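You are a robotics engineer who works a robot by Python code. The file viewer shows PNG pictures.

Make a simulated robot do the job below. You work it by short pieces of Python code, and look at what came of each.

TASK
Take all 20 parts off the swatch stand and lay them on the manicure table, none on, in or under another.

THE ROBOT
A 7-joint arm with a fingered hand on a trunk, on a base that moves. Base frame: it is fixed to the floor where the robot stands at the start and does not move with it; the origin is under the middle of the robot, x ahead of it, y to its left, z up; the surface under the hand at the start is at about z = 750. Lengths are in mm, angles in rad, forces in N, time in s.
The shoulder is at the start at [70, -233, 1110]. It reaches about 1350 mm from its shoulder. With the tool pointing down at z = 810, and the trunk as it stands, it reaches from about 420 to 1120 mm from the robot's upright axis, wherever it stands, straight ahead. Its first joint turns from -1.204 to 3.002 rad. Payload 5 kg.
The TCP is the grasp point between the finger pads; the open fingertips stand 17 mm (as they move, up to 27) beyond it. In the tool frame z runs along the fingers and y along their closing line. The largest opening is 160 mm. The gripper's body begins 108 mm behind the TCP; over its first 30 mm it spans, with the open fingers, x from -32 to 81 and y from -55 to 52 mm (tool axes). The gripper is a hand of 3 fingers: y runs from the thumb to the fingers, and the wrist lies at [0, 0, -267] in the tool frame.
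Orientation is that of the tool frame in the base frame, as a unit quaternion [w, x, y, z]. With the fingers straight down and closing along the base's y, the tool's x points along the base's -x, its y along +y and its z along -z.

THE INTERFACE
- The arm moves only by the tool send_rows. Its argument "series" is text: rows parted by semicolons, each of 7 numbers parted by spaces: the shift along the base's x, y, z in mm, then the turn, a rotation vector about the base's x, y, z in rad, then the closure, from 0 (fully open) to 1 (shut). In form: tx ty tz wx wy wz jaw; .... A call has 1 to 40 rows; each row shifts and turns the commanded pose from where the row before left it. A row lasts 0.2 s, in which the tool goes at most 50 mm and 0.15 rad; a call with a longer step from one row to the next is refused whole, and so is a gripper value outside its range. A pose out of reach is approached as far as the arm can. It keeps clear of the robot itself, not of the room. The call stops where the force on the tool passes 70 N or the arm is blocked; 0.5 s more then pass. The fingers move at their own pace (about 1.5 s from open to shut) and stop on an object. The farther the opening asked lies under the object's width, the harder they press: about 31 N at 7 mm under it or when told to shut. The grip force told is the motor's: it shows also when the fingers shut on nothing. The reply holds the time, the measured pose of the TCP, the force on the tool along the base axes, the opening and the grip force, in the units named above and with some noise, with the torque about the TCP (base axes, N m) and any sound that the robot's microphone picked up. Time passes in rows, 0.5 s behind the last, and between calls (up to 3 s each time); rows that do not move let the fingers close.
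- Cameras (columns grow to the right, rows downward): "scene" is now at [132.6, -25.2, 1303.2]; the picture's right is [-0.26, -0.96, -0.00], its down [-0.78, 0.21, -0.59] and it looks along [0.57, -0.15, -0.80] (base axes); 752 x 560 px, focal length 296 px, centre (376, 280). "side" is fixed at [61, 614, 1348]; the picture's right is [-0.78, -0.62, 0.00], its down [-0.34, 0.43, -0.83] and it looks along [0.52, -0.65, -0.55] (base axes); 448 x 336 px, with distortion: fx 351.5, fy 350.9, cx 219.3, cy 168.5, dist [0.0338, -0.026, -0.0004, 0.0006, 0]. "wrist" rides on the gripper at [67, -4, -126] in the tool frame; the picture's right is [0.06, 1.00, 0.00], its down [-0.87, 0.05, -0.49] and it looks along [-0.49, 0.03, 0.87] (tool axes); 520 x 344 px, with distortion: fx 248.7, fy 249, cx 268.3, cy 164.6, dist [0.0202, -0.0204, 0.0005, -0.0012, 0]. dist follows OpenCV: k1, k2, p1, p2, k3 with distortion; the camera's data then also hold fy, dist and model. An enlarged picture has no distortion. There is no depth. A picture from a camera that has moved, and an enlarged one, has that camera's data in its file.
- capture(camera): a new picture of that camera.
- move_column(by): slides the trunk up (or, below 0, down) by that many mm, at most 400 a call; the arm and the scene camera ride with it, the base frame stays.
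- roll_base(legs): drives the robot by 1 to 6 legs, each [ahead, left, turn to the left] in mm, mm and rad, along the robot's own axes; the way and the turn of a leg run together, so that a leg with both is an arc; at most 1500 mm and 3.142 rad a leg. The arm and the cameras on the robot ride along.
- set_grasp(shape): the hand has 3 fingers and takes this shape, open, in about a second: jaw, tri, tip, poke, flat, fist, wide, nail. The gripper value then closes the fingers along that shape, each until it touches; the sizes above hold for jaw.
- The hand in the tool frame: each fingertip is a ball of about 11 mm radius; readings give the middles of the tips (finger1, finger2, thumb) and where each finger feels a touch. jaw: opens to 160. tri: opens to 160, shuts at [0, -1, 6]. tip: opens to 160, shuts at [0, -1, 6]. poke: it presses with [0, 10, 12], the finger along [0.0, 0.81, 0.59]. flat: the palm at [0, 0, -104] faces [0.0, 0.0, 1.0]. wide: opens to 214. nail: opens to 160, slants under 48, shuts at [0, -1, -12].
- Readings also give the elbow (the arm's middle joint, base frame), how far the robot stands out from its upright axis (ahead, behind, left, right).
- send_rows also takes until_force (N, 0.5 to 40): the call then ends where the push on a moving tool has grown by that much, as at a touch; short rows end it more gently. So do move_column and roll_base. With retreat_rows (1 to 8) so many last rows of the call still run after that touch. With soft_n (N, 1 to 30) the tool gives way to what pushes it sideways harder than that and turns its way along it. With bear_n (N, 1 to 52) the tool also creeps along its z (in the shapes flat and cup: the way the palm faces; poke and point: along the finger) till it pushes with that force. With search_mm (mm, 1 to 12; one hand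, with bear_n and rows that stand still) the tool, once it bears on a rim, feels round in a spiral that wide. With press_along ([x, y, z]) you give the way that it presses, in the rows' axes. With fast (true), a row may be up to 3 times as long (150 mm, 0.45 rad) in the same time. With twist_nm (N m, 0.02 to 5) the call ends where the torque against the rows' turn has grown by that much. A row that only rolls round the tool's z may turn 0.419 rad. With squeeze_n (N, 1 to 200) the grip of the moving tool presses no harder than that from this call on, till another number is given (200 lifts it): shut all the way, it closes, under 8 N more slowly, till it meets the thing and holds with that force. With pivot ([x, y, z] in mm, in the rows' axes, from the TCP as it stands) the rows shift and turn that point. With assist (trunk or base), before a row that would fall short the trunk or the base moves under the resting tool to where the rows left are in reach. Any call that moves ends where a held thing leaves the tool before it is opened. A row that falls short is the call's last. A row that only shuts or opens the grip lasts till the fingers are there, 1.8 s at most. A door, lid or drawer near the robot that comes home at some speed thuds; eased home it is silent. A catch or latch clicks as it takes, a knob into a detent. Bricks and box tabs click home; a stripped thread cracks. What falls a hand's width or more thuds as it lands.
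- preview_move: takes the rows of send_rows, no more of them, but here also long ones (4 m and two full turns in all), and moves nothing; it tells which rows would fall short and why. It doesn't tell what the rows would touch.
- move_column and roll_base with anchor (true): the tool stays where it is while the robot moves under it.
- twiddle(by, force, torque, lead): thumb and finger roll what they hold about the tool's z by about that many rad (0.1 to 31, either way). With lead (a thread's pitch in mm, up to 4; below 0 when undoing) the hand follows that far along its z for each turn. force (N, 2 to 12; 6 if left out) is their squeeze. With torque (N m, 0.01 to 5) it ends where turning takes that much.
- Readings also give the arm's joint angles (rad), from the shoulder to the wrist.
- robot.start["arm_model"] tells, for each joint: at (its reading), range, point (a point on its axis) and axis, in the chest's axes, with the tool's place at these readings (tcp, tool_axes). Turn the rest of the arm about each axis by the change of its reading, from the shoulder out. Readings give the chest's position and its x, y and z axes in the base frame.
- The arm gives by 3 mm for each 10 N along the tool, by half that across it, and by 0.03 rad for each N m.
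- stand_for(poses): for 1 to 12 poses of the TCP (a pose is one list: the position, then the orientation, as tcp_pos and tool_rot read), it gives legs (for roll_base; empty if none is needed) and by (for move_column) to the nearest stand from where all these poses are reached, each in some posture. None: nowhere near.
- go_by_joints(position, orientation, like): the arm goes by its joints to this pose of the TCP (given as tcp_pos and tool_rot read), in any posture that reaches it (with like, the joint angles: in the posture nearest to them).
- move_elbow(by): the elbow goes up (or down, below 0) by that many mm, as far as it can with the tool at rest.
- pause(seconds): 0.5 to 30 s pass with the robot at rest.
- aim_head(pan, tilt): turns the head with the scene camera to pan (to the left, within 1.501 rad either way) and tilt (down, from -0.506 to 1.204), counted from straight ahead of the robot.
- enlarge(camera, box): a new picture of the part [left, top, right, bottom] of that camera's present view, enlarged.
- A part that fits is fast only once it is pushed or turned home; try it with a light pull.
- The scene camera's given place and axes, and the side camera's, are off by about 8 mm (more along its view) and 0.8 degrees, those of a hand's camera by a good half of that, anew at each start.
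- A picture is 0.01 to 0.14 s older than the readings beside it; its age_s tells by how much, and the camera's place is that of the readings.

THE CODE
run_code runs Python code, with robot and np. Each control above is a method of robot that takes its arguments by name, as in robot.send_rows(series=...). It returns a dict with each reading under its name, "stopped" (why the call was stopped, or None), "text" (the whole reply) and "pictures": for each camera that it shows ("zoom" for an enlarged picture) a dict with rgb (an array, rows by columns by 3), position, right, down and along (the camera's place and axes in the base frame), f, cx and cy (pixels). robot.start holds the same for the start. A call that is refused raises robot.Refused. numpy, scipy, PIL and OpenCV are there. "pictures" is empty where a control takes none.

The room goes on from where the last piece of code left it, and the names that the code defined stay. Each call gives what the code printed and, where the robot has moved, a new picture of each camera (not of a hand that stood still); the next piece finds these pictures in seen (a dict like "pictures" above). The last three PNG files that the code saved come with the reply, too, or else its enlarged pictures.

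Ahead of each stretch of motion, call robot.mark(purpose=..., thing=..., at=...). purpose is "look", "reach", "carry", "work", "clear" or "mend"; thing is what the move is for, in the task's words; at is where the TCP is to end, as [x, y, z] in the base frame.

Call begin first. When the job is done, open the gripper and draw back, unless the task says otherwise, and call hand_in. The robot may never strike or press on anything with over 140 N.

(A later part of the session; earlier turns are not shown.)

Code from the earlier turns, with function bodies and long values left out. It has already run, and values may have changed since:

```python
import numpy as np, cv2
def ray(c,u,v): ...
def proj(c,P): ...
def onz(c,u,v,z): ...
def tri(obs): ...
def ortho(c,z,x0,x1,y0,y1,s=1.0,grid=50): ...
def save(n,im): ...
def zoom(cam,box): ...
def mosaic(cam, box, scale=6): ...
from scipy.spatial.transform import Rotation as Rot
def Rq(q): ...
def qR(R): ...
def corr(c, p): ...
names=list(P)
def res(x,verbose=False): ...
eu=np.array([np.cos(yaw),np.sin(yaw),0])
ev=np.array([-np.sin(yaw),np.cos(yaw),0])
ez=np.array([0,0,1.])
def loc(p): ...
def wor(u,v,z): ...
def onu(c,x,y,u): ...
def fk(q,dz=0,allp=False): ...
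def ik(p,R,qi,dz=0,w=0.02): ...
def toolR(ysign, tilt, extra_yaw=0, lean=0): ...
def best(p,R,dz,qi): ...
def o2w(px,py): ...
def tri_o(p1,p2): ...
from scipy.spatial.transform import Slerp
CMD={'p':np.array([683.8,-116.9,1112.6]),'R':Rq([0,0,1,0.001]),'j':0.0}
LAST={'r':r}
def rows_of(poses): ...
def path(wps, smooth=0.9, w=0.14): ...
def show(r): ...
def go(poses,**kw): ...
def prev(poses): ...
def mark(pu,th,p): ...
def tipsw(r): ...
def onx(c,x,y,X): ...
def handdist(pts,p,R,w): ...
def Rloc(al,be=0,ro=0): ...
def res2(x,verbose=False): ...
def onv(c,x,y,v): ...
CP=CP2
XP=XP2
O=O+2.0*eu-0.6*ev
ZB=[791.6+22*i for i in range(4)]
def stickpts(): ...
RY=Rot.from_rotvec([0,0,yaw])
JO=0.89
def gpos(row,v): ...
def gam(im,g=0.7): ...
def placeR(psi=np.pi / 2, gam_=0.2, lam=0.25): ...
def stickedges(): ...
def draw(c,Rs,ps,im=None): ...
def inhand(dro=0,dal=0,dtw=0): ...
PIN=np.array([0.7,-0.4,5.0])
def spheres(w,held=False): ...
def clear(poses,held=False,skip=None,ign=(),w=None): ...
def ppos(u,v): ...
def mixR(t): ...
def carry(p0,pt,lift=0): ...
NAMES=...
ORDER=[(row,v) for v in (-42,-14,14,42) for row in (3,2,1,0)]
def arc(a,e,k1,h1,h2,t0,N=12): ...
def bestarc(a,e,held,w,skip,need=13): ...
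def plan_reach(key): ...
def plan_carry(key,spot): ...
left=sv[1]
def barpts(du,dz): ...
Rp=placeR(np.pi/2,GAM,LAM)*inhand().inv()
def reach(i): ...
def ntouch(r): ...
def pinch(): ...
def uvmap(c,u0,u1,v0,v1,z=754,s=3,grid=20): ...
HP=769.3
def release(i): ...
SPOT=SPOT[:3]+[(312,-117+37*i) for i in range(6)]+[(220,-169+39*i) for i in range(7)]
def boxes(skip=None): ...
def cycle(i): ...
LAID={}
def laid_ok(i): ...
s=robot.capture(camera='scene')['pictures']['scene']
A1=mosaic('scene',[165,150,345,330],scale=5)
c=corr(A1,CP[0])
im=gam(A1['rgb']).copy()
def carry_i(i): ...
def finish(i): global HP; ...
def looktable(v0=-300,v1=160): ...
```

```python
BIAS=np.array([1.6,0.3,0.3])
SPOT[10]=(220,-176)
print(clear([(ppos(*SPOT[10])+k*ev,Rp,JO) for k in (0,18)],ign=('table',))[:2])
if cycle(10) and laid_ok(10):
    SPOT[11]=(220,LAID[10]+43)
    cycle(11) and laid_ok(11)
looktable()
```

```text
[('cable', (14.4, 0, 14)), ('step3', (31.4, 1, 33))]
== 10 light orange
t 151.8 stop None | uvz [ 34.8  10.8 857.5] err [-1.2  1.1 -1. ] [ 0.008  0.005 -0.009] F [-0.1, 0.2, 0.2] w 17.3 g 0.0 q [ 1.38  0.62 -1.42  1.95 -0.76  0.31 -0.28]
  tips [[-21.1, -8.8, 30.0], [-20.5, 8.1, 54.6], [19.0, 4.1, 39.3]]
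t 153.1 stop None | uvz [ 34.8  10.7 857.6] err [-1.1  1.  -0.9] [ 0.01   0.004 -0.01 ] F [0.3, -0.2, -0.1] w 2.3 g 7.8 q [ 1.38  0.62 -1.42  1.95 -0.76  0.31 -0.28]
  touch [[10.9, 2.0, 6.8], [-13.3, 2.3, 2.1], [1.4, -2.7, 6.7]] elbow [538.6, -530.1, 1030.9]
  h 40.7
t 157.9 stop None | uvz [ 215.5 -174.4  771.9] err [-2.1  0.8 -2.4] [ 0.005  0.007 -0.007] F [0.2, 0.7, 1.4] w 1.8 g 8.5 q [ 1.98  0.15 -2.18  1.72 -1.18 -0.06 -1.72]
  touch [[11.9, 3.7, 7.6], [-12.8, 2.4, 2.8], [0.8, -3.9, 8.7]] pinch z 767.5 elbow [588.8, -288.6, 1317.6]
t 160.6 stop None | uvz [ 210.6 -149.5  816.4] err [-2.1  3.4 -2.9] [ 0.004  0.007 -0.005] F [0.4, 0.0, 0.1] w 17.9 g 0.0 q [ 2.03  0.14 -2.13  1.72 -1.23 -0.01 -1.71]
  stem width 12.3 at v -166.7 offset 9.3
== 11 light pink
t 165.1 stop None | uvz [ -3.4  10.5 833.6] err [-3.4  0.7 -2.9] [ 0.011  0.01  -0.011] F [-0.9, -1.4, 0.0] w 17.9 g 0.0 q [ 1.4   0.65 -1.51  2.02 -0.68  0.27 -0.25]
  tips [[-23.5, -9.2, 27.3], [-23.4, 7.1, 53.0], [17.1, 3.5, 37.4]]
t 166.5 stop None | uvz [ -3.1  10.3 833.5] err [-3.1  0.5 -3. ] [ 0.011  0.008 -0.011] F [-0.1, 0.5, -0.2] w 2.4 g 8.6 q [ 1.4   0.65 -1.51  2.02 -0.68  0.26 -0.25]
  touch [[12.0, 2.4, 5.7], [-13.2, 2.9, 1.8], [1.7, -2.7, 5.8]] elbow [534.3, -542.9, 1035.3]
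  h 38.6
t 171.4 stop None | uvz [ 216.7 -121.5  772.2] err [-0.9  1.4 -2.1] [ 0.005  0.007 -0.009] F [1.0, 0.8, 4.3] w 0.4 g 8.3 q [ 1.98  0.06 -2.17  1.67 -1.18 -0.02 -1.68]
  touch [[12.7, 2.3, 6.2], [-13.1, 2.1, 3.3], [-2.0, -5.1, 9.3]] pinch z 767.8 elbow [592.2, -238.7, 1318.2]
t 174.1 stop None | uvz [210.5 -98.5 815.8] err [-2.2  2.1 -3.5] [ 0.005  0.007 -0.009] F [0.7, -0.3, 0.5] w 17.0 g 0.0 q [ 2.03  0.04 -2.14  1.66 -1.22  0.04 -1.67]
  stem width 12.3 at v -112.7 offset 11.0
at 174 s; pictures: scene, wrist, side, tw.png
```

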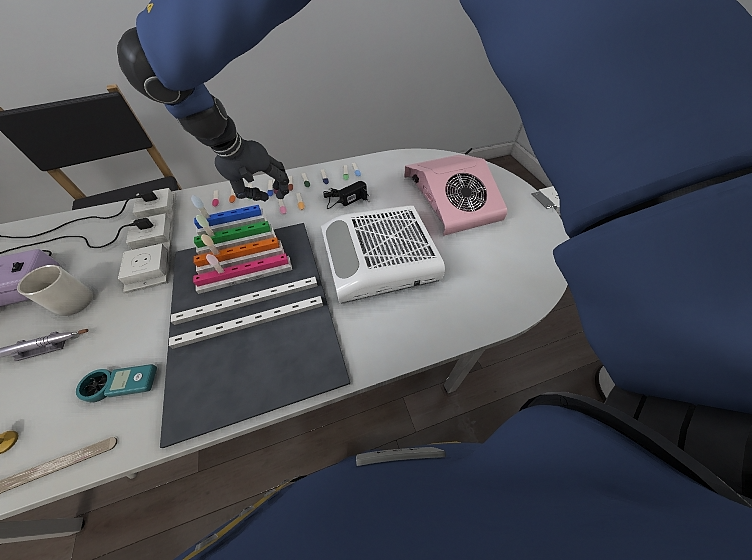

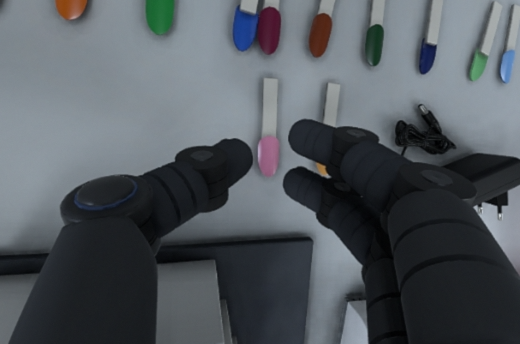

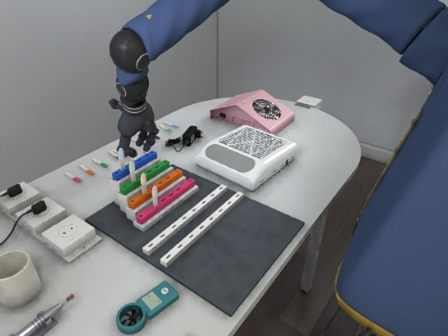

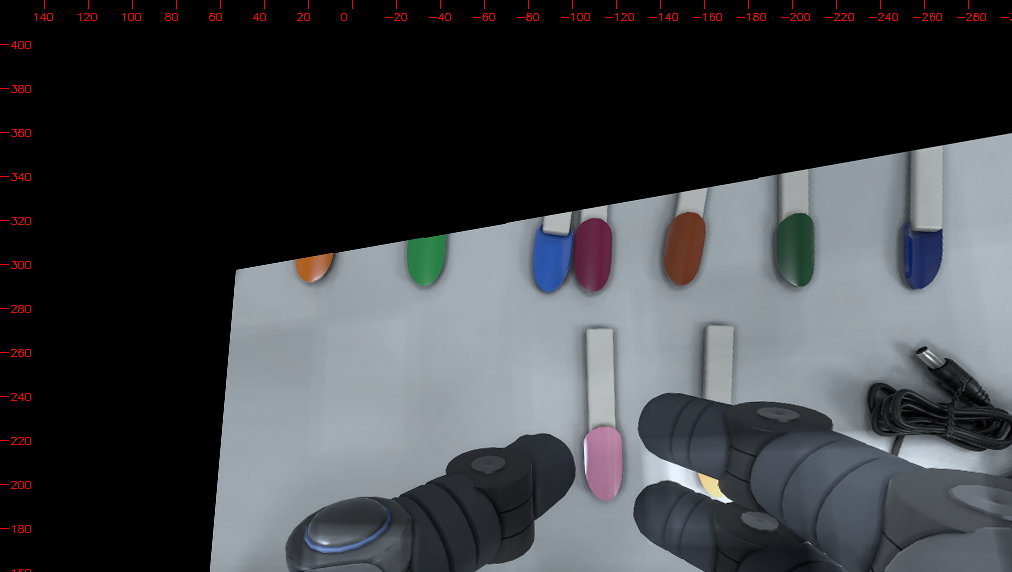

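```python
CMD['p']=CMD['p']+[-2.2,1.2,-2.2];CMD['R']=Rot.from_rotvec([0.006,0.006,-0.008])*CMD['R']
BIAS=np.array([0.2,1.2,-1.3])
def finish(i):
    global HP
    key=ORDER[i];r=pinch()
    if ntouch(r)<3: print('CHECK pinch');return False
    h=loc(np.array(r['tcp_pos'])+Rq(r['tool_rot']).apply(PIN))[2]-ZB[key[0]]
    HP=768.2+0.22*max(0,min(h,44)-41)+np.interp(SPOT[i][1],[-100,0,60],[0.0,0.3,1.0]);print('  h',h.round(1))
    r=carry_i(i)
    if r['stopped'] or ntouch(r)<3 or np.linalg.norm(r['contact_force'])>7: print('CHECK carry');return False
    r=release(i)
    return not r['stopped']
SPOT[12]=(218,LAID[11]+40)
if cycle(12) and laid_ok(12):
    SPOT[13]=(218,LAID[12]+40)
    cycle(13) and laid_ok(13)
looktable()
```

```text
== 12 pale blue
t 178.4 stop None | uvz [105.3  39.8 901.5] err [-1.4  1.2  0.6] [ 0.002 -0.004 -0.   ] F [0.1, 0.3, -0.1] w 17.0 g 0.1 q [ 1.46  0.52 -1.41  1.76 -0.81  0.41 -0.31]
  tips [[-23.3, -6.5, 29.5], [-22.0, 8.6, 54.0], [17.4, 4.3, 39.5]]
t 179.9 stop None | uvz [105.6  39.6 901.5] err [-1.1  1.   0.6] [ 0.002 -0.006  0.002] F [0.4, 0.2, -0.3] w 0.0 g 8.3 q [ 1.46  0.52 -1.41  1.76 -0.81  0.41 -0.31]
  touch [[11.1, 3.9, 7.1], [-14.0, 2.8, 1.5], [2.2, -2.8, 7.2]] elbow [575.9, -479.3, 1062.1]
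  h 40.5
Traceback (most recent call last):
  File "code42", line 15, in <module>
    if cycle(12) and laid_ok(12):
       ~~~~~^^^^
  File "code35", line 17, in cycle
    return finish(i)
  File "code42", line 10, in finish
    r=carry_i(i)
  File "code40", line 4, in carry_i
    cl=clear(pp[5:],True,key,ign=('table',));assert cl[0][1][0]>6,cl
                                                    ^^^^^^^^^^^^^
AssertionError: [('bar3', (3.1, 17, 38)), ('step3', (19.6, 17, 38)), ('s2_42', (29.4, 0, 0)), ('bar2', (42.1, 17, 38))]
at 180 s; pictures: scene, wrist, side
```

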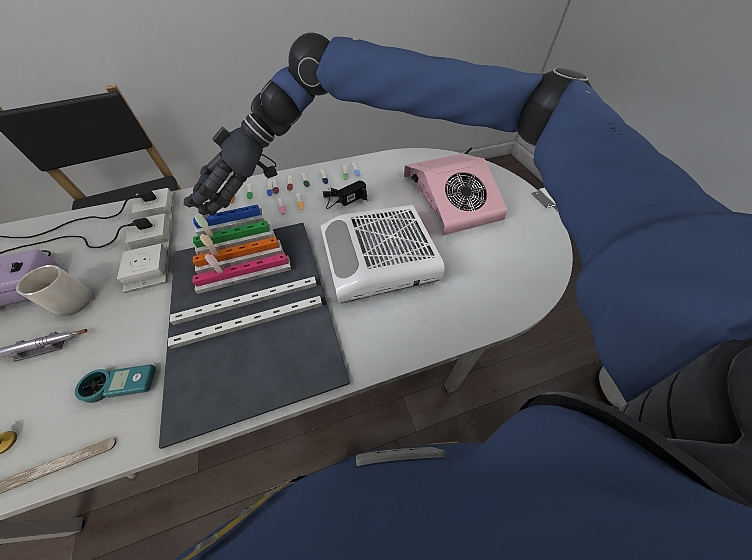

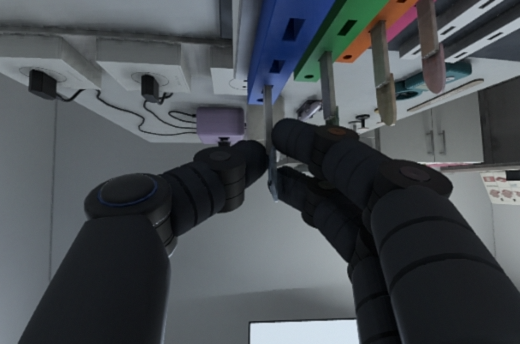

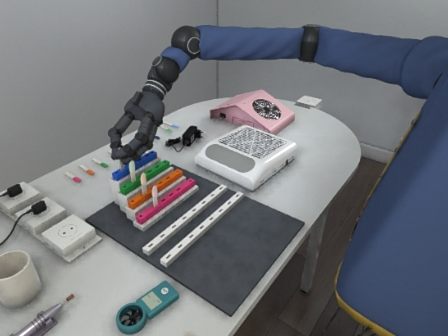

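```python
r=LAST['r'];R1=Rq(r['tool_rot']);p1=np.array(r['tcp_pos'])
A1=mosaic('scene',[180,100,290,220],scale=6);A2=mosaic('side',[100,70,180,170],scale=7)
B=[corr(A1,CP[0]),corr(A2,CP[1])]
for n,c in zip(('b1','b2'),B):
    im=gam(c['rgb'],0.55).copy()
    for x,col in ((-30,(0,255,0)),(-45,(255,255,0)),(-60,(255,0,0))):
        for z in (-100,-120,-140):
            u=proj(c,p1+R1.apply([x,0,z]));cv2.drawMarker(im,(int(u[0]),int(u[1])),col,0,7,1)
    save(n+'.png',im)
```

```text
at 180 s; pictures: b1.png, b2.png
```

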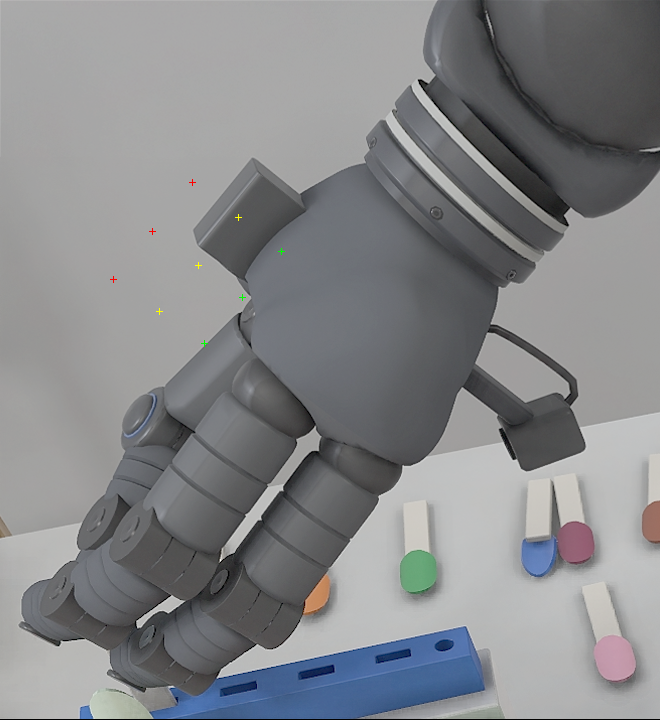

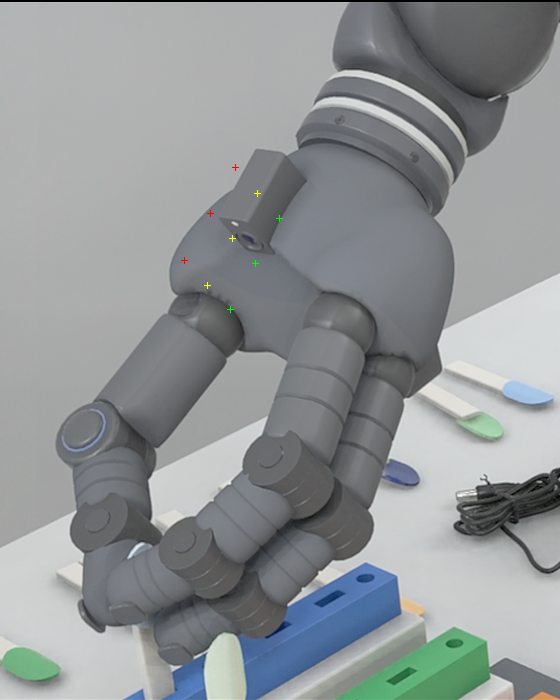

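```python
_s=spheres
def spheres(w,held=False):
    S=_s(w,held);S[38]=[-43,0,-136,13];return S
SPOT[12]=(221,SPOT[12][1])
r=carry_i(12)
if not r['stopped'] and ntouch(r)==3 and np.linalg.norm(r['contact_force'])<7:
    release(12)
    if laid_ok(12):
        SPOT[13]=(221,LAID[12]+40)
        cycle(13) and laid_ok(13)
looktable()
```

```text
t 184.9 stop None | uvz [220.3 -71.  771.5] err [ 1.7  1.1 -1.2] [-0.002  0.001 -0.003] F [0.7, -1.5, 0.8] w 0.0 g 7.9 q [ 2.01 -0.05 -2.21  1.61 -1.14  0.04 -1.64]
  touch [[11.0, 3.3, 8.0], [-12.2, 0.9, 3.0], [1.5, -3.3, 7.0]] pinch z 767.1 elbow [586.4, -176.7, 1332.1]
t 187.6 stop None | uvz [215.2 -48.7 816.7] err [ 1.5  1.1 -1. ] [-0.     0.001 -0.001] F [-0.9, 0.2, -0.3] w 17.1 g 0.0 q [ 2.06 -0.07 -2.18  1.6  -1.17  0.1  -1.64]
  stem width 12.0 at v -65.8 offset 6.8
== 13 pale green
t 191.9 stop None | uvz [ 70.1  37.7 878.8] err [-0.4 -0.9 -0.1] [0.006 0.004 0.   ] F [0.2, 0.3, -0.3] w 17.1 g 0.0 q [ 1.44  0.55 -1.44  1.85 -0.76  0.36 -0.28]
  tips [[-21.6, -9.5, 29.1], [-22.2, 6.3, 54.4], [18.2, 2.7, 38.3]]
t 193.3 stop None | uvz [ 70.5  37.5 878.9] err [-0.  -1.1  0. ] [ 0.003  0.001 -0.002] F [0.7, 0.2, -0.2] w 0.7 g 7.9 q [ 1.44  0.55 -1.44  1.85 -0.76  0.36 -0.28]
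  touch [[11.9, 2.3, 7.0], [-13.9, 5.0, 2.1], [1.1, -1.2, 6.5]] elbow [560.9, -495.8, 1051.9]
  h 39.9
t 198.3 stop None | uvz [219.  -23.7 772.2] err [ 0.4  1.4 -0.6] [-0.     0.005 -0.002] F [-0.3, -0.2, 2.2] w 0.0 g 8.4 q [ 2.02 -0.13 -2.23  1.54 -1.12  0.09 -1.61]
  touch [[13.1, 1.6, 7.2], [-14.3, 2.5, 2.5], [0.2, -3.5, 8.3]] pinch z 767.8 elbow [579.5, -130.1, 1334.1]
t 201.0 stop None | uvz [213.9  -3.9 816.3] err [ 0.4 -1.  -1.5] [-0.     0.005 -0.002] F [-0.2, -0.2, -0.9] w 17.7 g 0.2 q [ 2.06 -0.15 -2.18  1.54 -1.16  0.15 -1.62]
  stem width 12.3 at v -19.2 offset 6.7
at 201 s; pictures: scene, wrist, side, tw.png
```

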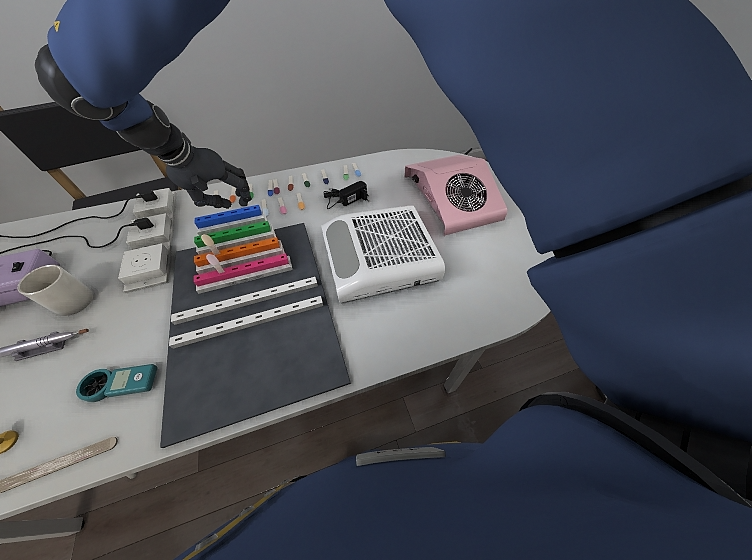

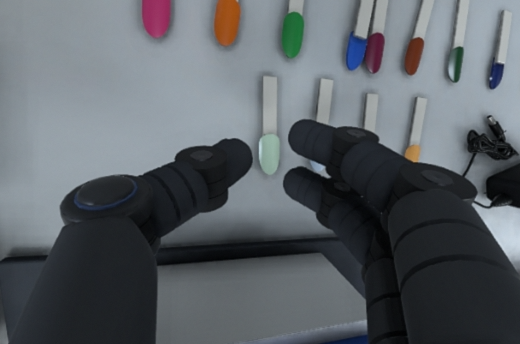

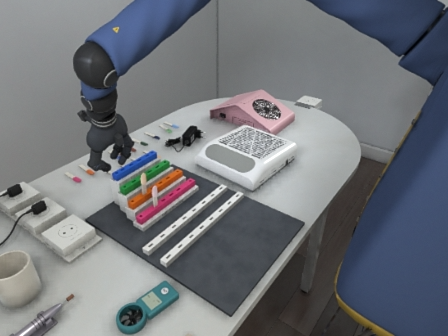

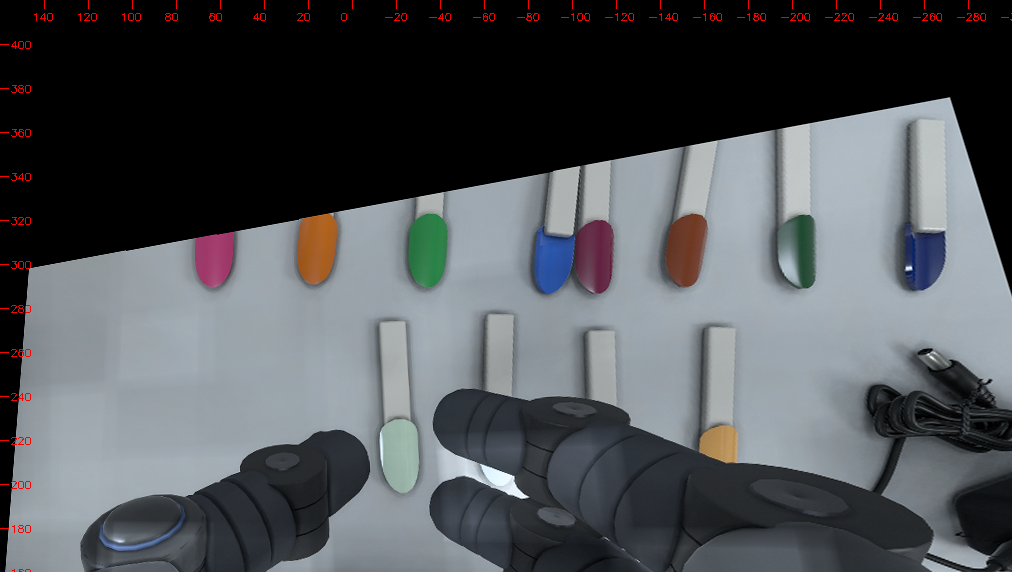

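```python
SPOT[14]=(220,LAID[13]+40)
if cycle(14) and laid_ok(14):
    SPOT[15]=(220,min(70,LAID[14]+40))
    cycle(15) and laid_ok(15)
looktable()
```

```text
== 14 pale orange
t 205.6 stop None | uvz [ 36.2  38.9 856.7] err [ 1.6  0.4 -0.2] [ 0.003 -0.001  0.001] F [1.0, -0.8, 0.1] w 17.6 g 0.2 q [ 1.42  0.57 -1.48  1.93 -0.72  0.3  -0.26]
  tips [[-19.2, -8.5, 29.2], [-21.3, 8.6, 53.9], [20.6, 3.8, 38.3]]
t 206.7 stop None | uvz [ 34.9  37.2 856.1] err [ 0.4 -1.3 -0.8] [ 0.003 -0.001  0.001] F [0.7, -0.2, 0.8] w 0.0 g 7.8 q [ 1.42  0.57 -1.48  1.93 -0.72  0.3  -0.26]
  touch [[11.7, 1.9, 7.7], [-12.4, 3.6, 1.5], [0.7, -2.4, 6.7]] elbow [557.4, -506.6, 1046.4]
  h 39.1
t 211.6 stop None | uvz [218.2  22.2 773.3] err [0.6 0.7 0.2] [-0.001  0.006  0.002] F [0.7, 0.7, 0.3] w 0.0 g 8.2 q [ 1.99 -0.2  -2.19  1.47 -1.16  0.12 -1.62]
  touch [[13.4, 3.2, 6.3], [-13.4, 1.6, 3.6], [1.2, -2.3, 6.4]] pinch z 768.9 elbow [577.2, -93.2, 1317.8]
t 214.8 stop None | uvz [212.5  44.3 817.9] err [-0.1  0.5 -0.2] [-0.001  0.006  0.002] F [0.0, -0.1, 0.4] w 16.0 g 0.1 q [ 2.04 -0.21 -2.15  1.45 -1.2   0.17 -1.63]
  stem width 12.0 at v 24.3 offset 3.5
== 15 pale pink
t 220.1 stop None | uvz [ -1.1  38.2 834.9] err [ 0.4 -0.4  0. ] [0.005 0.001 0.001] F [-0.2, 0.6, 0.7] w 15.9 g 0.0 q [ 1.38  0.59 -1.48  2.   -0.7   0.24 -0.26]
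  tips [[-20.7, -9.6, 28.9], [-21.6, 8.2, 53.8], [17.5, 3.4, 39.4]]
t 221.2 stop None | uvz [ -0.9  38.2 834.7] err [ 0.6 -0.3 -0.2] [ 0.007  0.001 -0.001] F [1.9, 0.1, 0.3] w 0.0 g 8.3 q [ 1.38  0.6  -1.48  2.   -0.7   0.24 -0.26]
  touch [[13.0, 1.8, 7.4], [-13.1, 3.8, 2.3], [1.0, -2.1, 8.1]] elbow [548.1, -515.4, 1027.7]
  h 39.8
t 226.3 stop None | uvz [218.1  66.  773.3] err [ 0.5  1.  -0.3] [ 0.002  0.001 -0.003] F [-0.4, 0.2, 0.2] w 0.0 g 7.7 q [ 1.98 -0.27 -2.18  1.39 -1.18  0.15 -1.62]
  touch [[12.9, 2.9, 7.5], [-12.4, 1.7, 4.0], [2.1, -1.9, 7.8]] pinch z 768.9 elbow [567.1, -57.4, 1306.5]
t 229.7 stop None | uvz [213.8  87.9 817. ] err [ 1.2  0.6 -1.6] [ 0.002  0.003 -0.003] F [0.2, -0.1, 0.2] w 18.7 g 0.0 q [ 2.03 -0.29 -2.14  1.36 -1.22  0.2  -1.64]
  stem width 12.0 at v 67.2 offset 2.8
at 230 s; pictures: scene, wrist, side, tw.png
```

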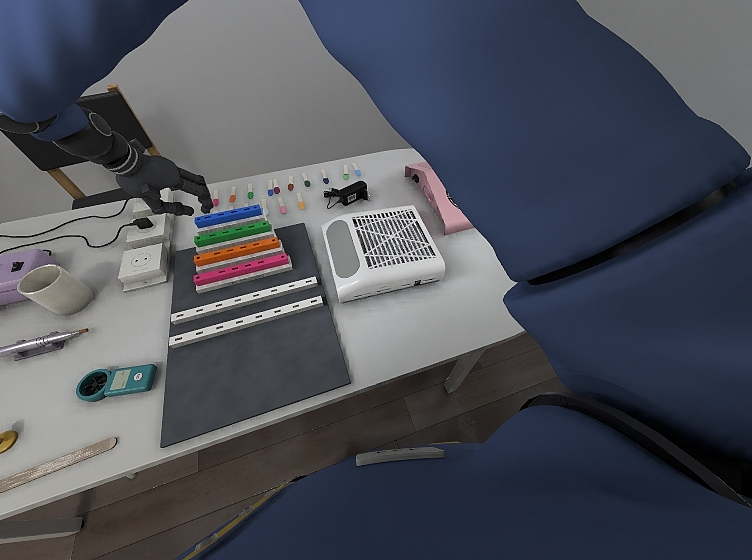

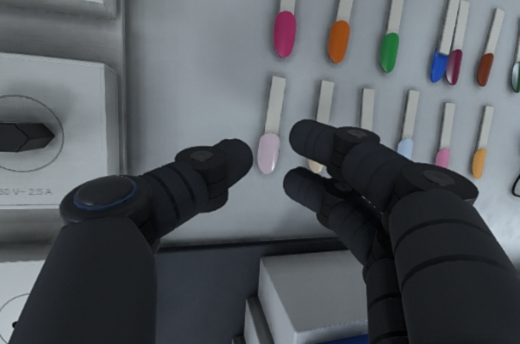

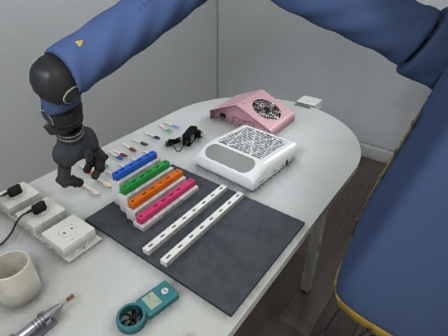

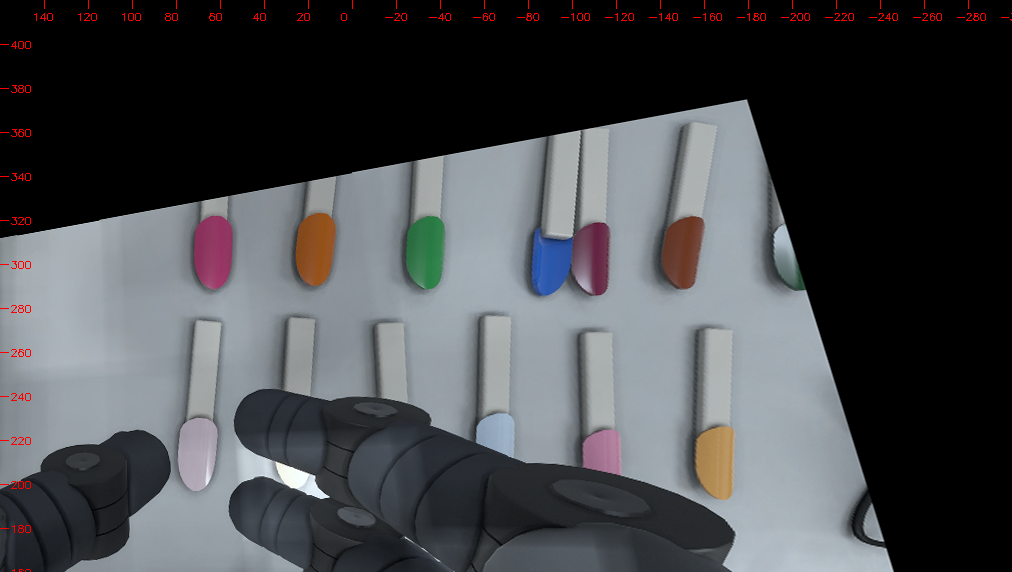

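```python
def Rbar(tilt=0,lean=0,psi=0):
    # thumb on the left, camera on the far side; tilt>0: fingers point forward; lean>0: thumb lower
    return RY*Rot.from_rotvec([0,0,psi])*Rot.from_rotvec([-lean,0,0])*Rot.from_rotvec([0,-tilt,0])*Rot.from_matrix(np.diag([1.,-1,-1]))
print(Rbar(0.2,0.1).apply([0,0,1]),Rbar(0.2,0.1).apply([0,-1,0]))
qn=np.array(LAST['r']['joint angles'])
for nm,p in [('blue',wor(108,0,850)),('pink',wor(0,0,785)),('A far',wor(-190,-310,760)),('A near',wor(-290,-310,760)),('A2 far',wor(-190,-450,760)),('A2 near',wor(-280,-450,760)),('C far',wor(-70,-610,760)),('C near',wor(-190,-610,760)),('mend',wor(330,-190,760))]:
    for dz in (0,200):
        q,m=best(p,Rbar(),dz,qn);print(nm,p.round(),dz,q.round(2),round(m,2))
```

```text
[ 0.2035566  -0.08722124 -0.97517033] [-0.05251637  0.99361729 -0.09983342]
blue [726. 152. 850.] 0 [ 2.11  0.03 -2.1   1.66 -1.01  0.49 -1.57] 0.43
blue [726. 152. 850.] 200 [ 1.79  0.02 -2.11  1.59 -1.03  0.21 -1.63] 0.42
pink [618. 146. 785.] 0 [ 2.05  0.05 -2.06  1.91 -0.98  0.31 -1.36] 0.45
pink [618. 146. 785.] 200 [ 1.7   0.03 -2.11  1.79 -1.03  0.02 -1.47] 0.43
A far [ 445. -174.  760.] 0 [ 2.34  0.41 -2.57  2.51 -0.67  0.04 -1.45] -1
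A far [ 445. -174.  760.] 200 [ 1.6   0.65 -2.19  2.37 -1.11 -0.4  -1.58] 0.15
A near [ 345. -179.  760.] 0 [ 2.29  0.35 -2.57  2.51 -0.64  0.15 -1.41] -1
A near [ 345. -179.  760.] 200 [ 1.76  0.39 -2.57  2.51 -0.78 -0.55 -1.41] -1
A2 far [ 452. -313.  760.] 0 [ 2.35  0.9  -2.57  2.51 -1.01  0.03 -1.81] -1
A2 far [ 452. -313.  760.] 200 [ 1.59  1.03 -2.16  2.35 -1.13 -0.38 -1.96] 0.17
A2 near [ 362. -318.  760.] 0 [ 2.33  1.   -2.57  2.51 -1.08  0.13 -1.89] -1
A2 near [ 362. -318.  760.] 200 [ 1.51  1.1  -2.17  2.5  -1.16 -0.52 -1.9 ] 0.02
C far [ 580. -467.  760.] 0 [ 2.12  1.21 -2.23  2.14 -1.36  0.08 -2.32] 0.11
C far [ 580. -467.  760.] 200 [ 1.65  1.18 -2.13  2.   -1.12 -0.17 -2.42] 0.35
C near [ 461. -473.  760.] 0 [ 2.27  1.42 -2.32  2.38 -1.47  0.03 -2.27] 0.0
C near [ 461. -473.  760.] 200 [ 1.6   1.36 -2.11  2.22 -1.15 -0.29 -2.41] 0.3
mend [958. -26. 760.] 0 [ 1.86  0.11 -2.22  1.12 -1.13  0.52 -2.16] 0.34
mend [958. -26. 760.] 200 [ 1.58  0.09 -2.15  0.95 -1.08  0.33 -2.25] 0.38
at 230 s; pictures: none, as the robot has not moved
```

```python
Rm=Rbar(0.06,0.10);TH=np.array([0.2,-91.2,4.8])
def thumbat(u,v,z): return wor(u,v,z)-Rm.apply(TH)
pm=thumbat(327,-93.5,754.5+11)
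pp=path([(CMD['p']+RY.apply([25,-50,8]),Slerp([0,1],Rot.concatenate([Rp,Rm]))(0.2),0.75,40),(pm+[0,0,42],Rm,0.0,40),(pm+[0,0,7],Rm,0.0,16)])
print(len(pp),clear(pp));pv=prev(pp)
assert pv['text'].startswith('every row')
mark('mend','blue swatch stick',pm)
r=go(pp);print([loc(t).round(1) for t in tipsw(r)])
A1=mosaic('scene',[235,150,335,215],scale=8);save('b1.png',gam(A1['rgb']))
A3=mosaic('wrist',[30,70,230,230],scale=4);save('b3.png',gam(A3['rgb']))
```

```text
12 [('table', (11.5, 11, 22)), ('plugs', (37.4, 0, 29)), ('strip', (45.3, 0, 25)), ('cable', (48.7, 11, 11))]
every row is in reach
fingertips at the last pose, as now bent (base frame): [[970.0, -40.0, 782.0], [940.0, -41.0, 781.0], [953.0, 0.0, 778.0]]
t 233.3 stop None | uvz [ 325.2 -183.2  785.3] err [-1.3  0.5 -1.1] [ 0.006  0.005 -0.002] F [-0.6, -0.8, 0.6] w 159.5 g 0.0 q [ 1.92  0.08 -2.23  1.19 -1.16  0.45 -2.1 ]
[array([ 340.6, -273.9,  788.5]), array([ 310.5, -273.7,  786.3]), array([326. , -92.1, 771.8])]
at 233 s; pictures: scene, wrist, side, b1.png, b3.png
```

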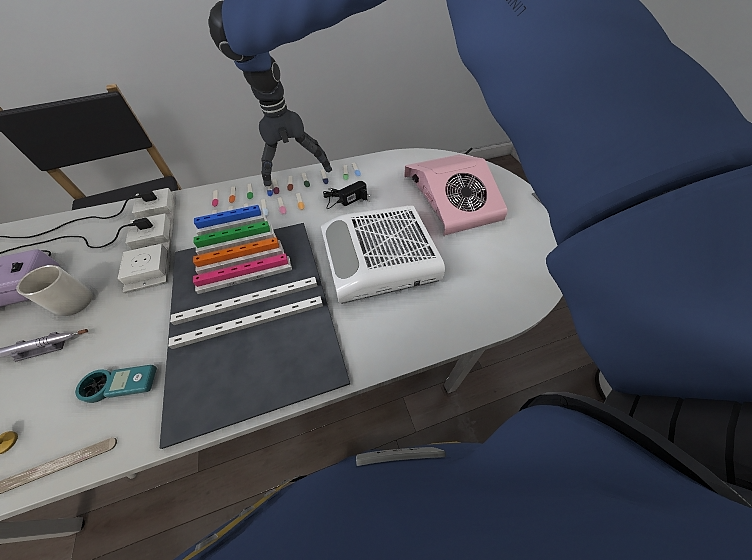

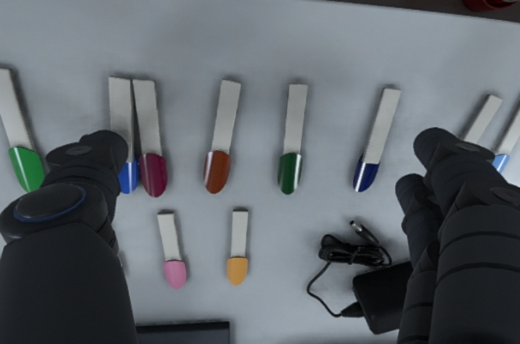

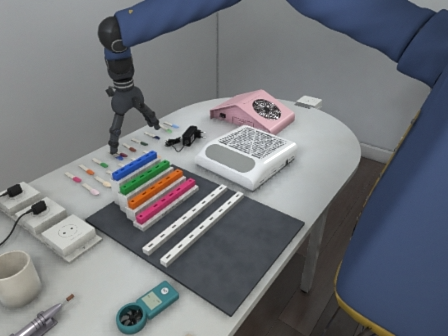

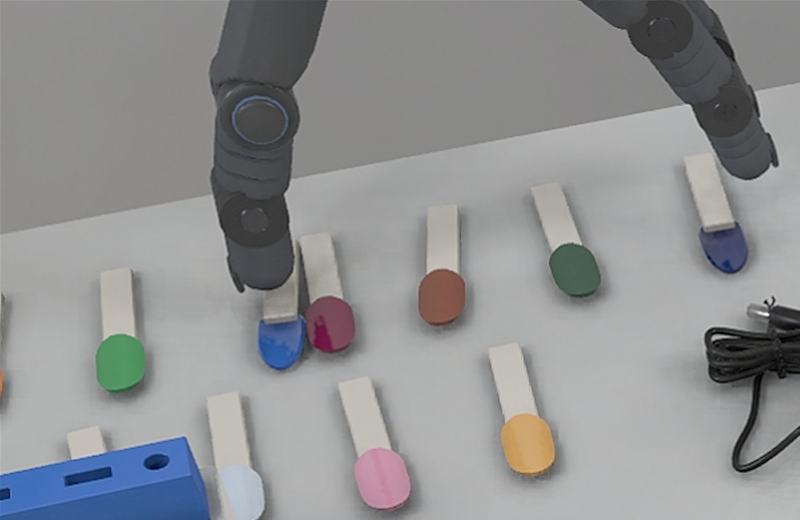

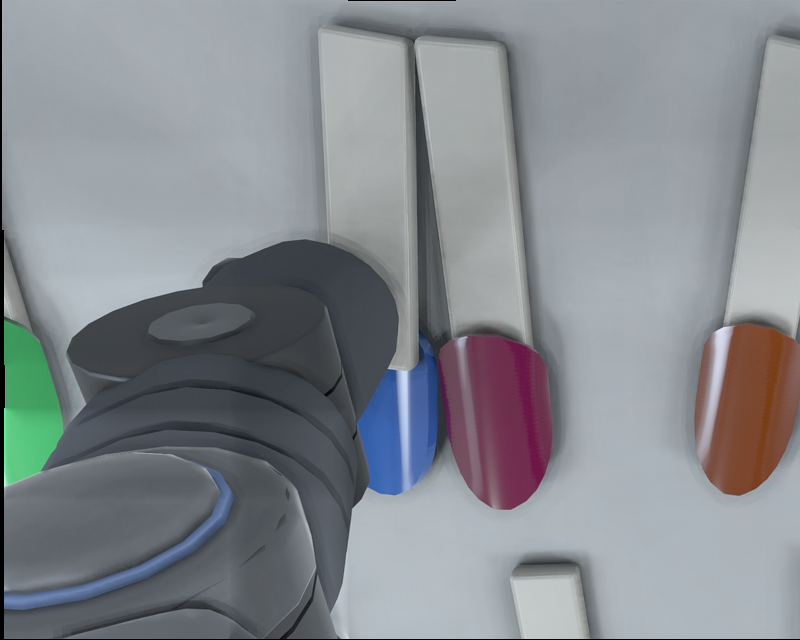

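```python
p0=CMD['p'].copy()
r=go([(p0-1.2*ev+[0,0,-2.5],Rm,0.0)]+[(p0-2*ev+[0,0,-k],Rm,0.0) for k in (4.5,6,7.5,9)],until_force=2.5)
print(r.get('touch'),[loc(t).round(1) for t in tipsw(r)])
```

```text
t 235.0 stop stopped in row 5: the force on the tool changed by as much as was asked; the commanded pose now lies on the row's line, as far along as the tool got | uvz [ 326.2 -185.3  781. ] err [0. 0. 0.] [0. 0. 0.] F [0.0, -0.8, 1.2] w 159.8 g 0.1 q [ 1.91  0.09 -2.23  1.19 -1.15  0.44 -2.1 ]
[None, None, [-0.6, -94.2, 16.0]] [array([ 341.6, -276.1,  784. ]), array([ 311.5, -275.8,  781.9]), array([327. , -94.3, 767.7])]
at 235 s; pictures: scene, wrist, side
```

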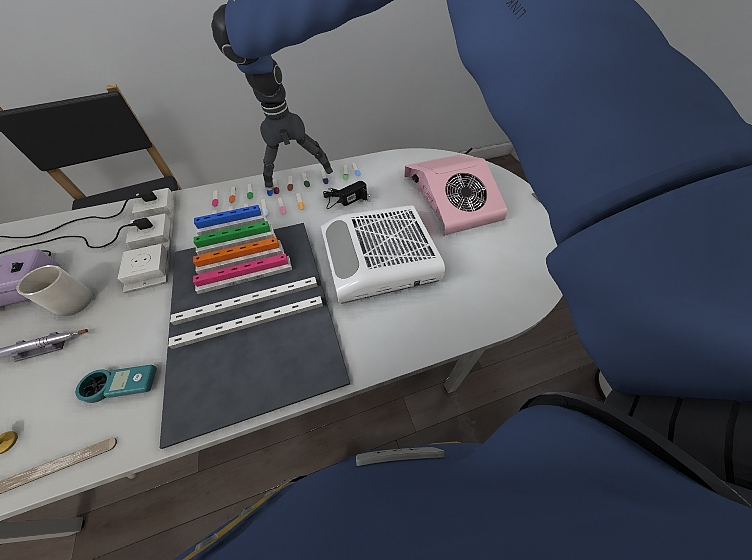

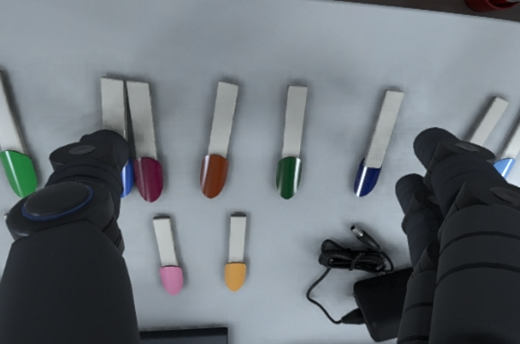

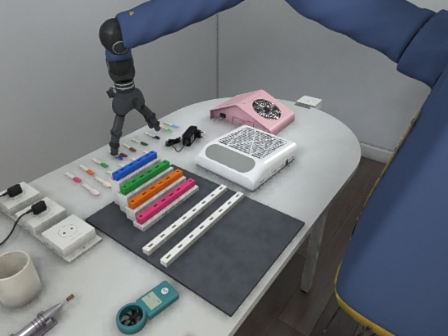

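```python
p0=CMD['p'].copy();R0=CMD['R']
mark('mend','blue swatch stick',p0+23*ev+3*eu)
r=go([(p0+k*ev+k/8*eu+[0,0,-0.9],R0,0.0) for k in (1.5,6,12,18,22,23)])
print(r.get('touch'))
A1=mosaic('scene',[235,150,335,215],scale=8);save('b1.png',gam(A1['rgb']))
```

```text
t 236.6 stop None | uvz [ 329.6 -163.7  779.3] err [ 0.5 -1.3 -0.8] [-0.004 -0.006  0.   ] F [-0.9, 0.9, 1.2] w 159.8 g 0.1 q [ 1.9   0.05 -2.23  1.16 -1.16  0.45 -2.09]
[None, None, [-1.3, -89.8, 15.2]]
at 237 s; pictures: scene, wrist, side, b1.png
```

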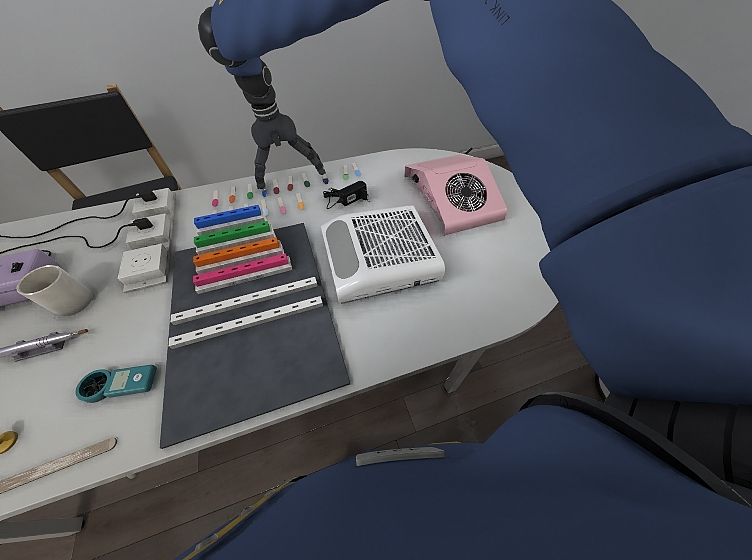

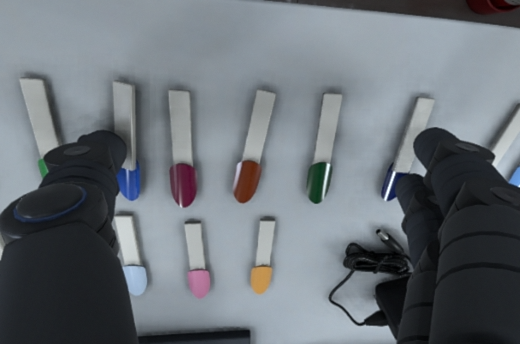

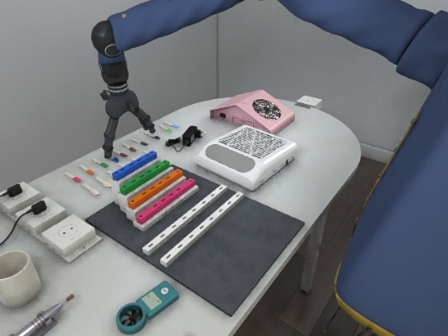

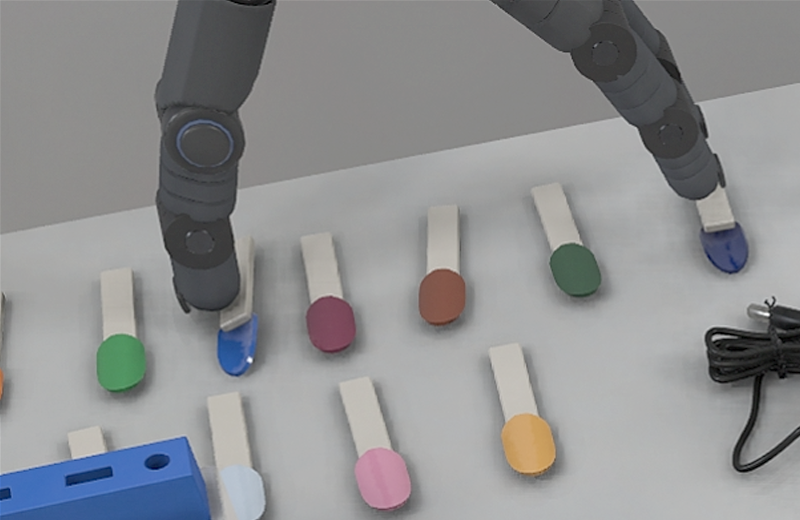

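```python
mark('clear','blue swatch stick',CMD['p']+[0,0,200])
r=robot.move_column(by=200);CMD.update(p=np.array(r['tcp_pos']),R=Rq(r['tool_rot']));show(r)
mark('reach','blue bar',wor(108,0,853))
r=robot.set_grasp(shape='wide');CMD['j']=0.0;LAST['r']=r;print(r['text'])
A1=mosaic('scene',[200,170,380,330],scale=5);save('b1.png',gam(A1['rgb']))
A3=mosaic('wrist',[0,40,520,344],scale=2);save('b3.png',gam(A3['rgb']))
```

```text
t 239.7 stop None | uvz [ 330.  -164.9  977.7] err [0. 0. 0.] [0. 0. 0.] F [-0.6, -0.5, -0.1] w 159.3 g 0.1 q [ 1.9   0.05 -2.23  1.16 -1.16  0.45 -2.09]
time: 240.6
tcp_pos: [955.8, -0.2, 978.4]
tool_rot: [0.05, 0.998, 0.026, 0.03]
contact_force: [0.2, -0.2, 0.3]
ft_torque: [0.01, -0.02, 0.0]
gripper_width: 212.4
grasp_force: 0.0
shape: wide
fingertips: [[15.0, 118.0, -10.9], [-14.8, 117.4, -10.9], [0.1, -118.9, -15.1]]
joint angles: [1.902, 0.051, -2.229, 1.161, -1.162, 0.449, -2.091]
elbow: [610.8, -228.8, 1476.6]
trunk travel left (down, up): [-704.0, 236.0]
robot x, y, heading: [-0.4, -0.2, 0.001]
stands out: [1036.0, 280.0, 280.0, 333.0]
chest position: [7.4, -2.5, 1312.2]
chest axes: [[1.0, 0.0, -0.0057], [0.0, 1.0, 0.0017], [0.0057, -0.0017, 1.0]]
head pan, tilt: [-0.265, 0.93]
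at 241 s; pictures: scene, wrist, side, b1.png, b3.png
```

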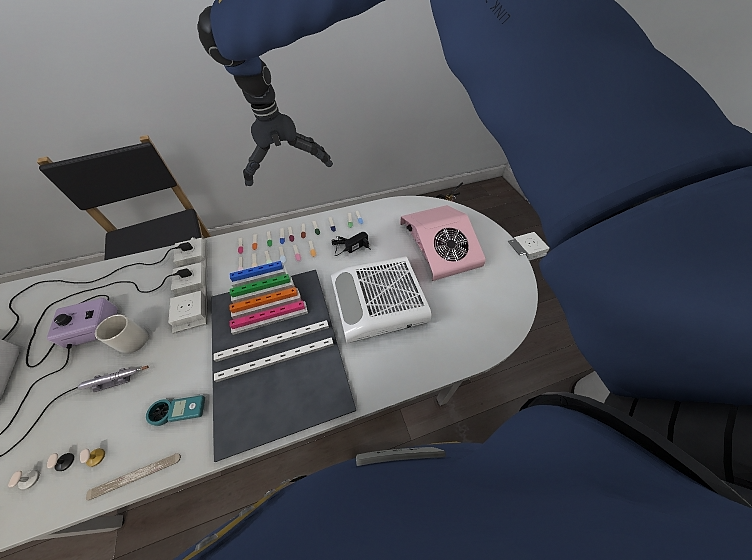

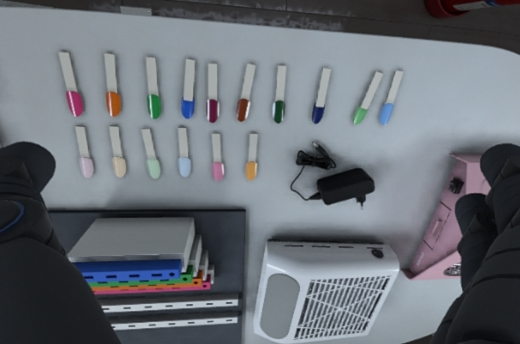

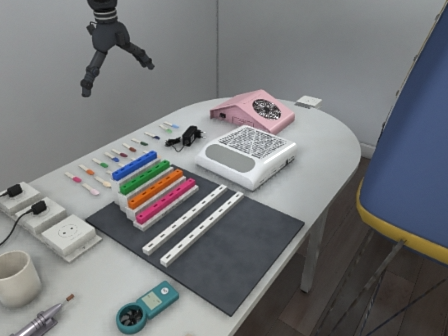

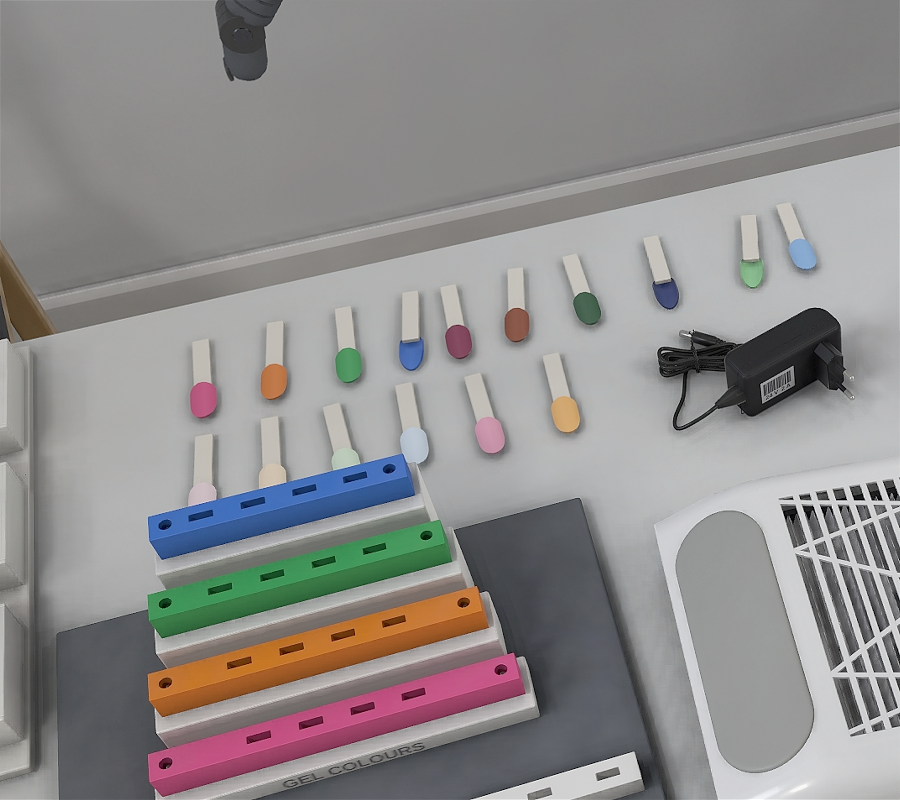

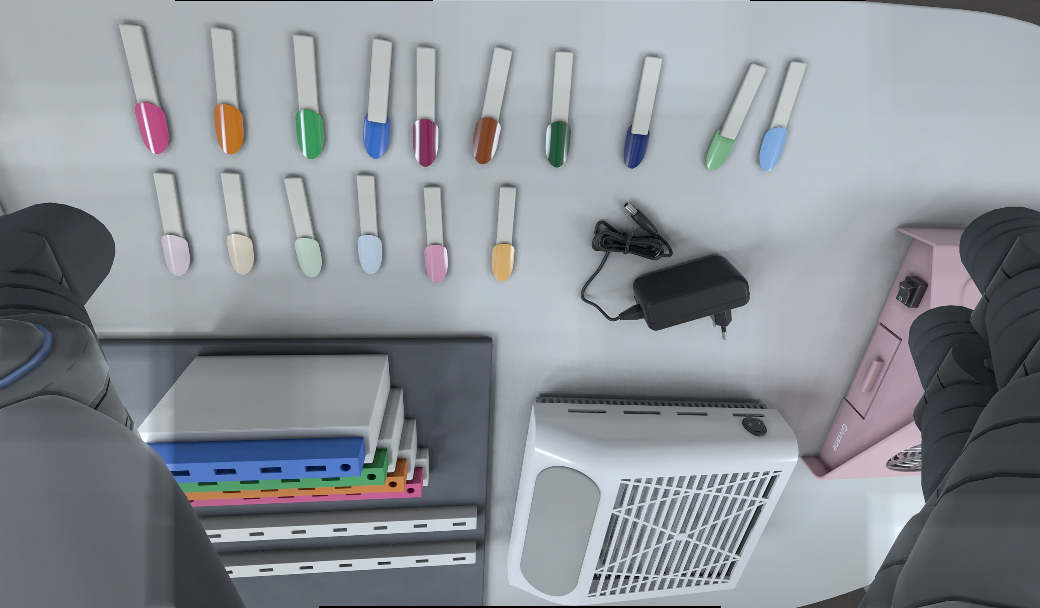

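```python
BL={3:140,2:160,1:180,0:200};BN={3:'blue',2:'green',1:'orange',0:'pink'}
Rb=Rbar(0,0.01)
def jfor(w): return float(np.clip(1-w/213.,0,1))
pb=wor(108,0,ZB[3]-5.5+6)
pp=path([(wor(150,-25,940),Rb,jfor(160),45),(pb+[0,0,50],Rb,jfor(160),35),(pb+[0,0,26],Rb,jfor(160),18)])
pv=prev(pp);assert pv['text'].startswith('every row')
mark('reach','blue bar',pb)
r=go(pp);print(r['fingertips'],[loc(t).round(1) for t in tipsw(r)],r['elbow'])
A2=mosaic('side',[85,100,205,200],scale=6);save('a2.png',gam(A2['rgb']))
```

```text
every row is in reach
fingertips at the last pose, as now bent (base frame): [[746.0, 36.0, 898.0], [716.0, 35.0, 897.0], [719.0, 272.0, 899.0]]
t 243.2 stop None | uvz [107.    2.6 886.3] err [-1.1  2.5  2.2] [-0.004  0.    -0.003] F [0.1, -1.2, 0.2] w 159.4 g 0.1 q [ 1.8   0.04 -2.04  1.61 -1.12  0.21 -1.62]
[[14.5, 91.4, 7.9], [-14.7, 90.6, 6.2], [0.0, -92.2, 5.2]] [array([121.3, -88.9, 879.7]), array([ 92.1, -88. , 881.4]), array([107.3,  94.7, 879.8])] [619.8, -220.4, 1429.6]
at 243 s; pictures: scene, wrist, side, a2.png
```

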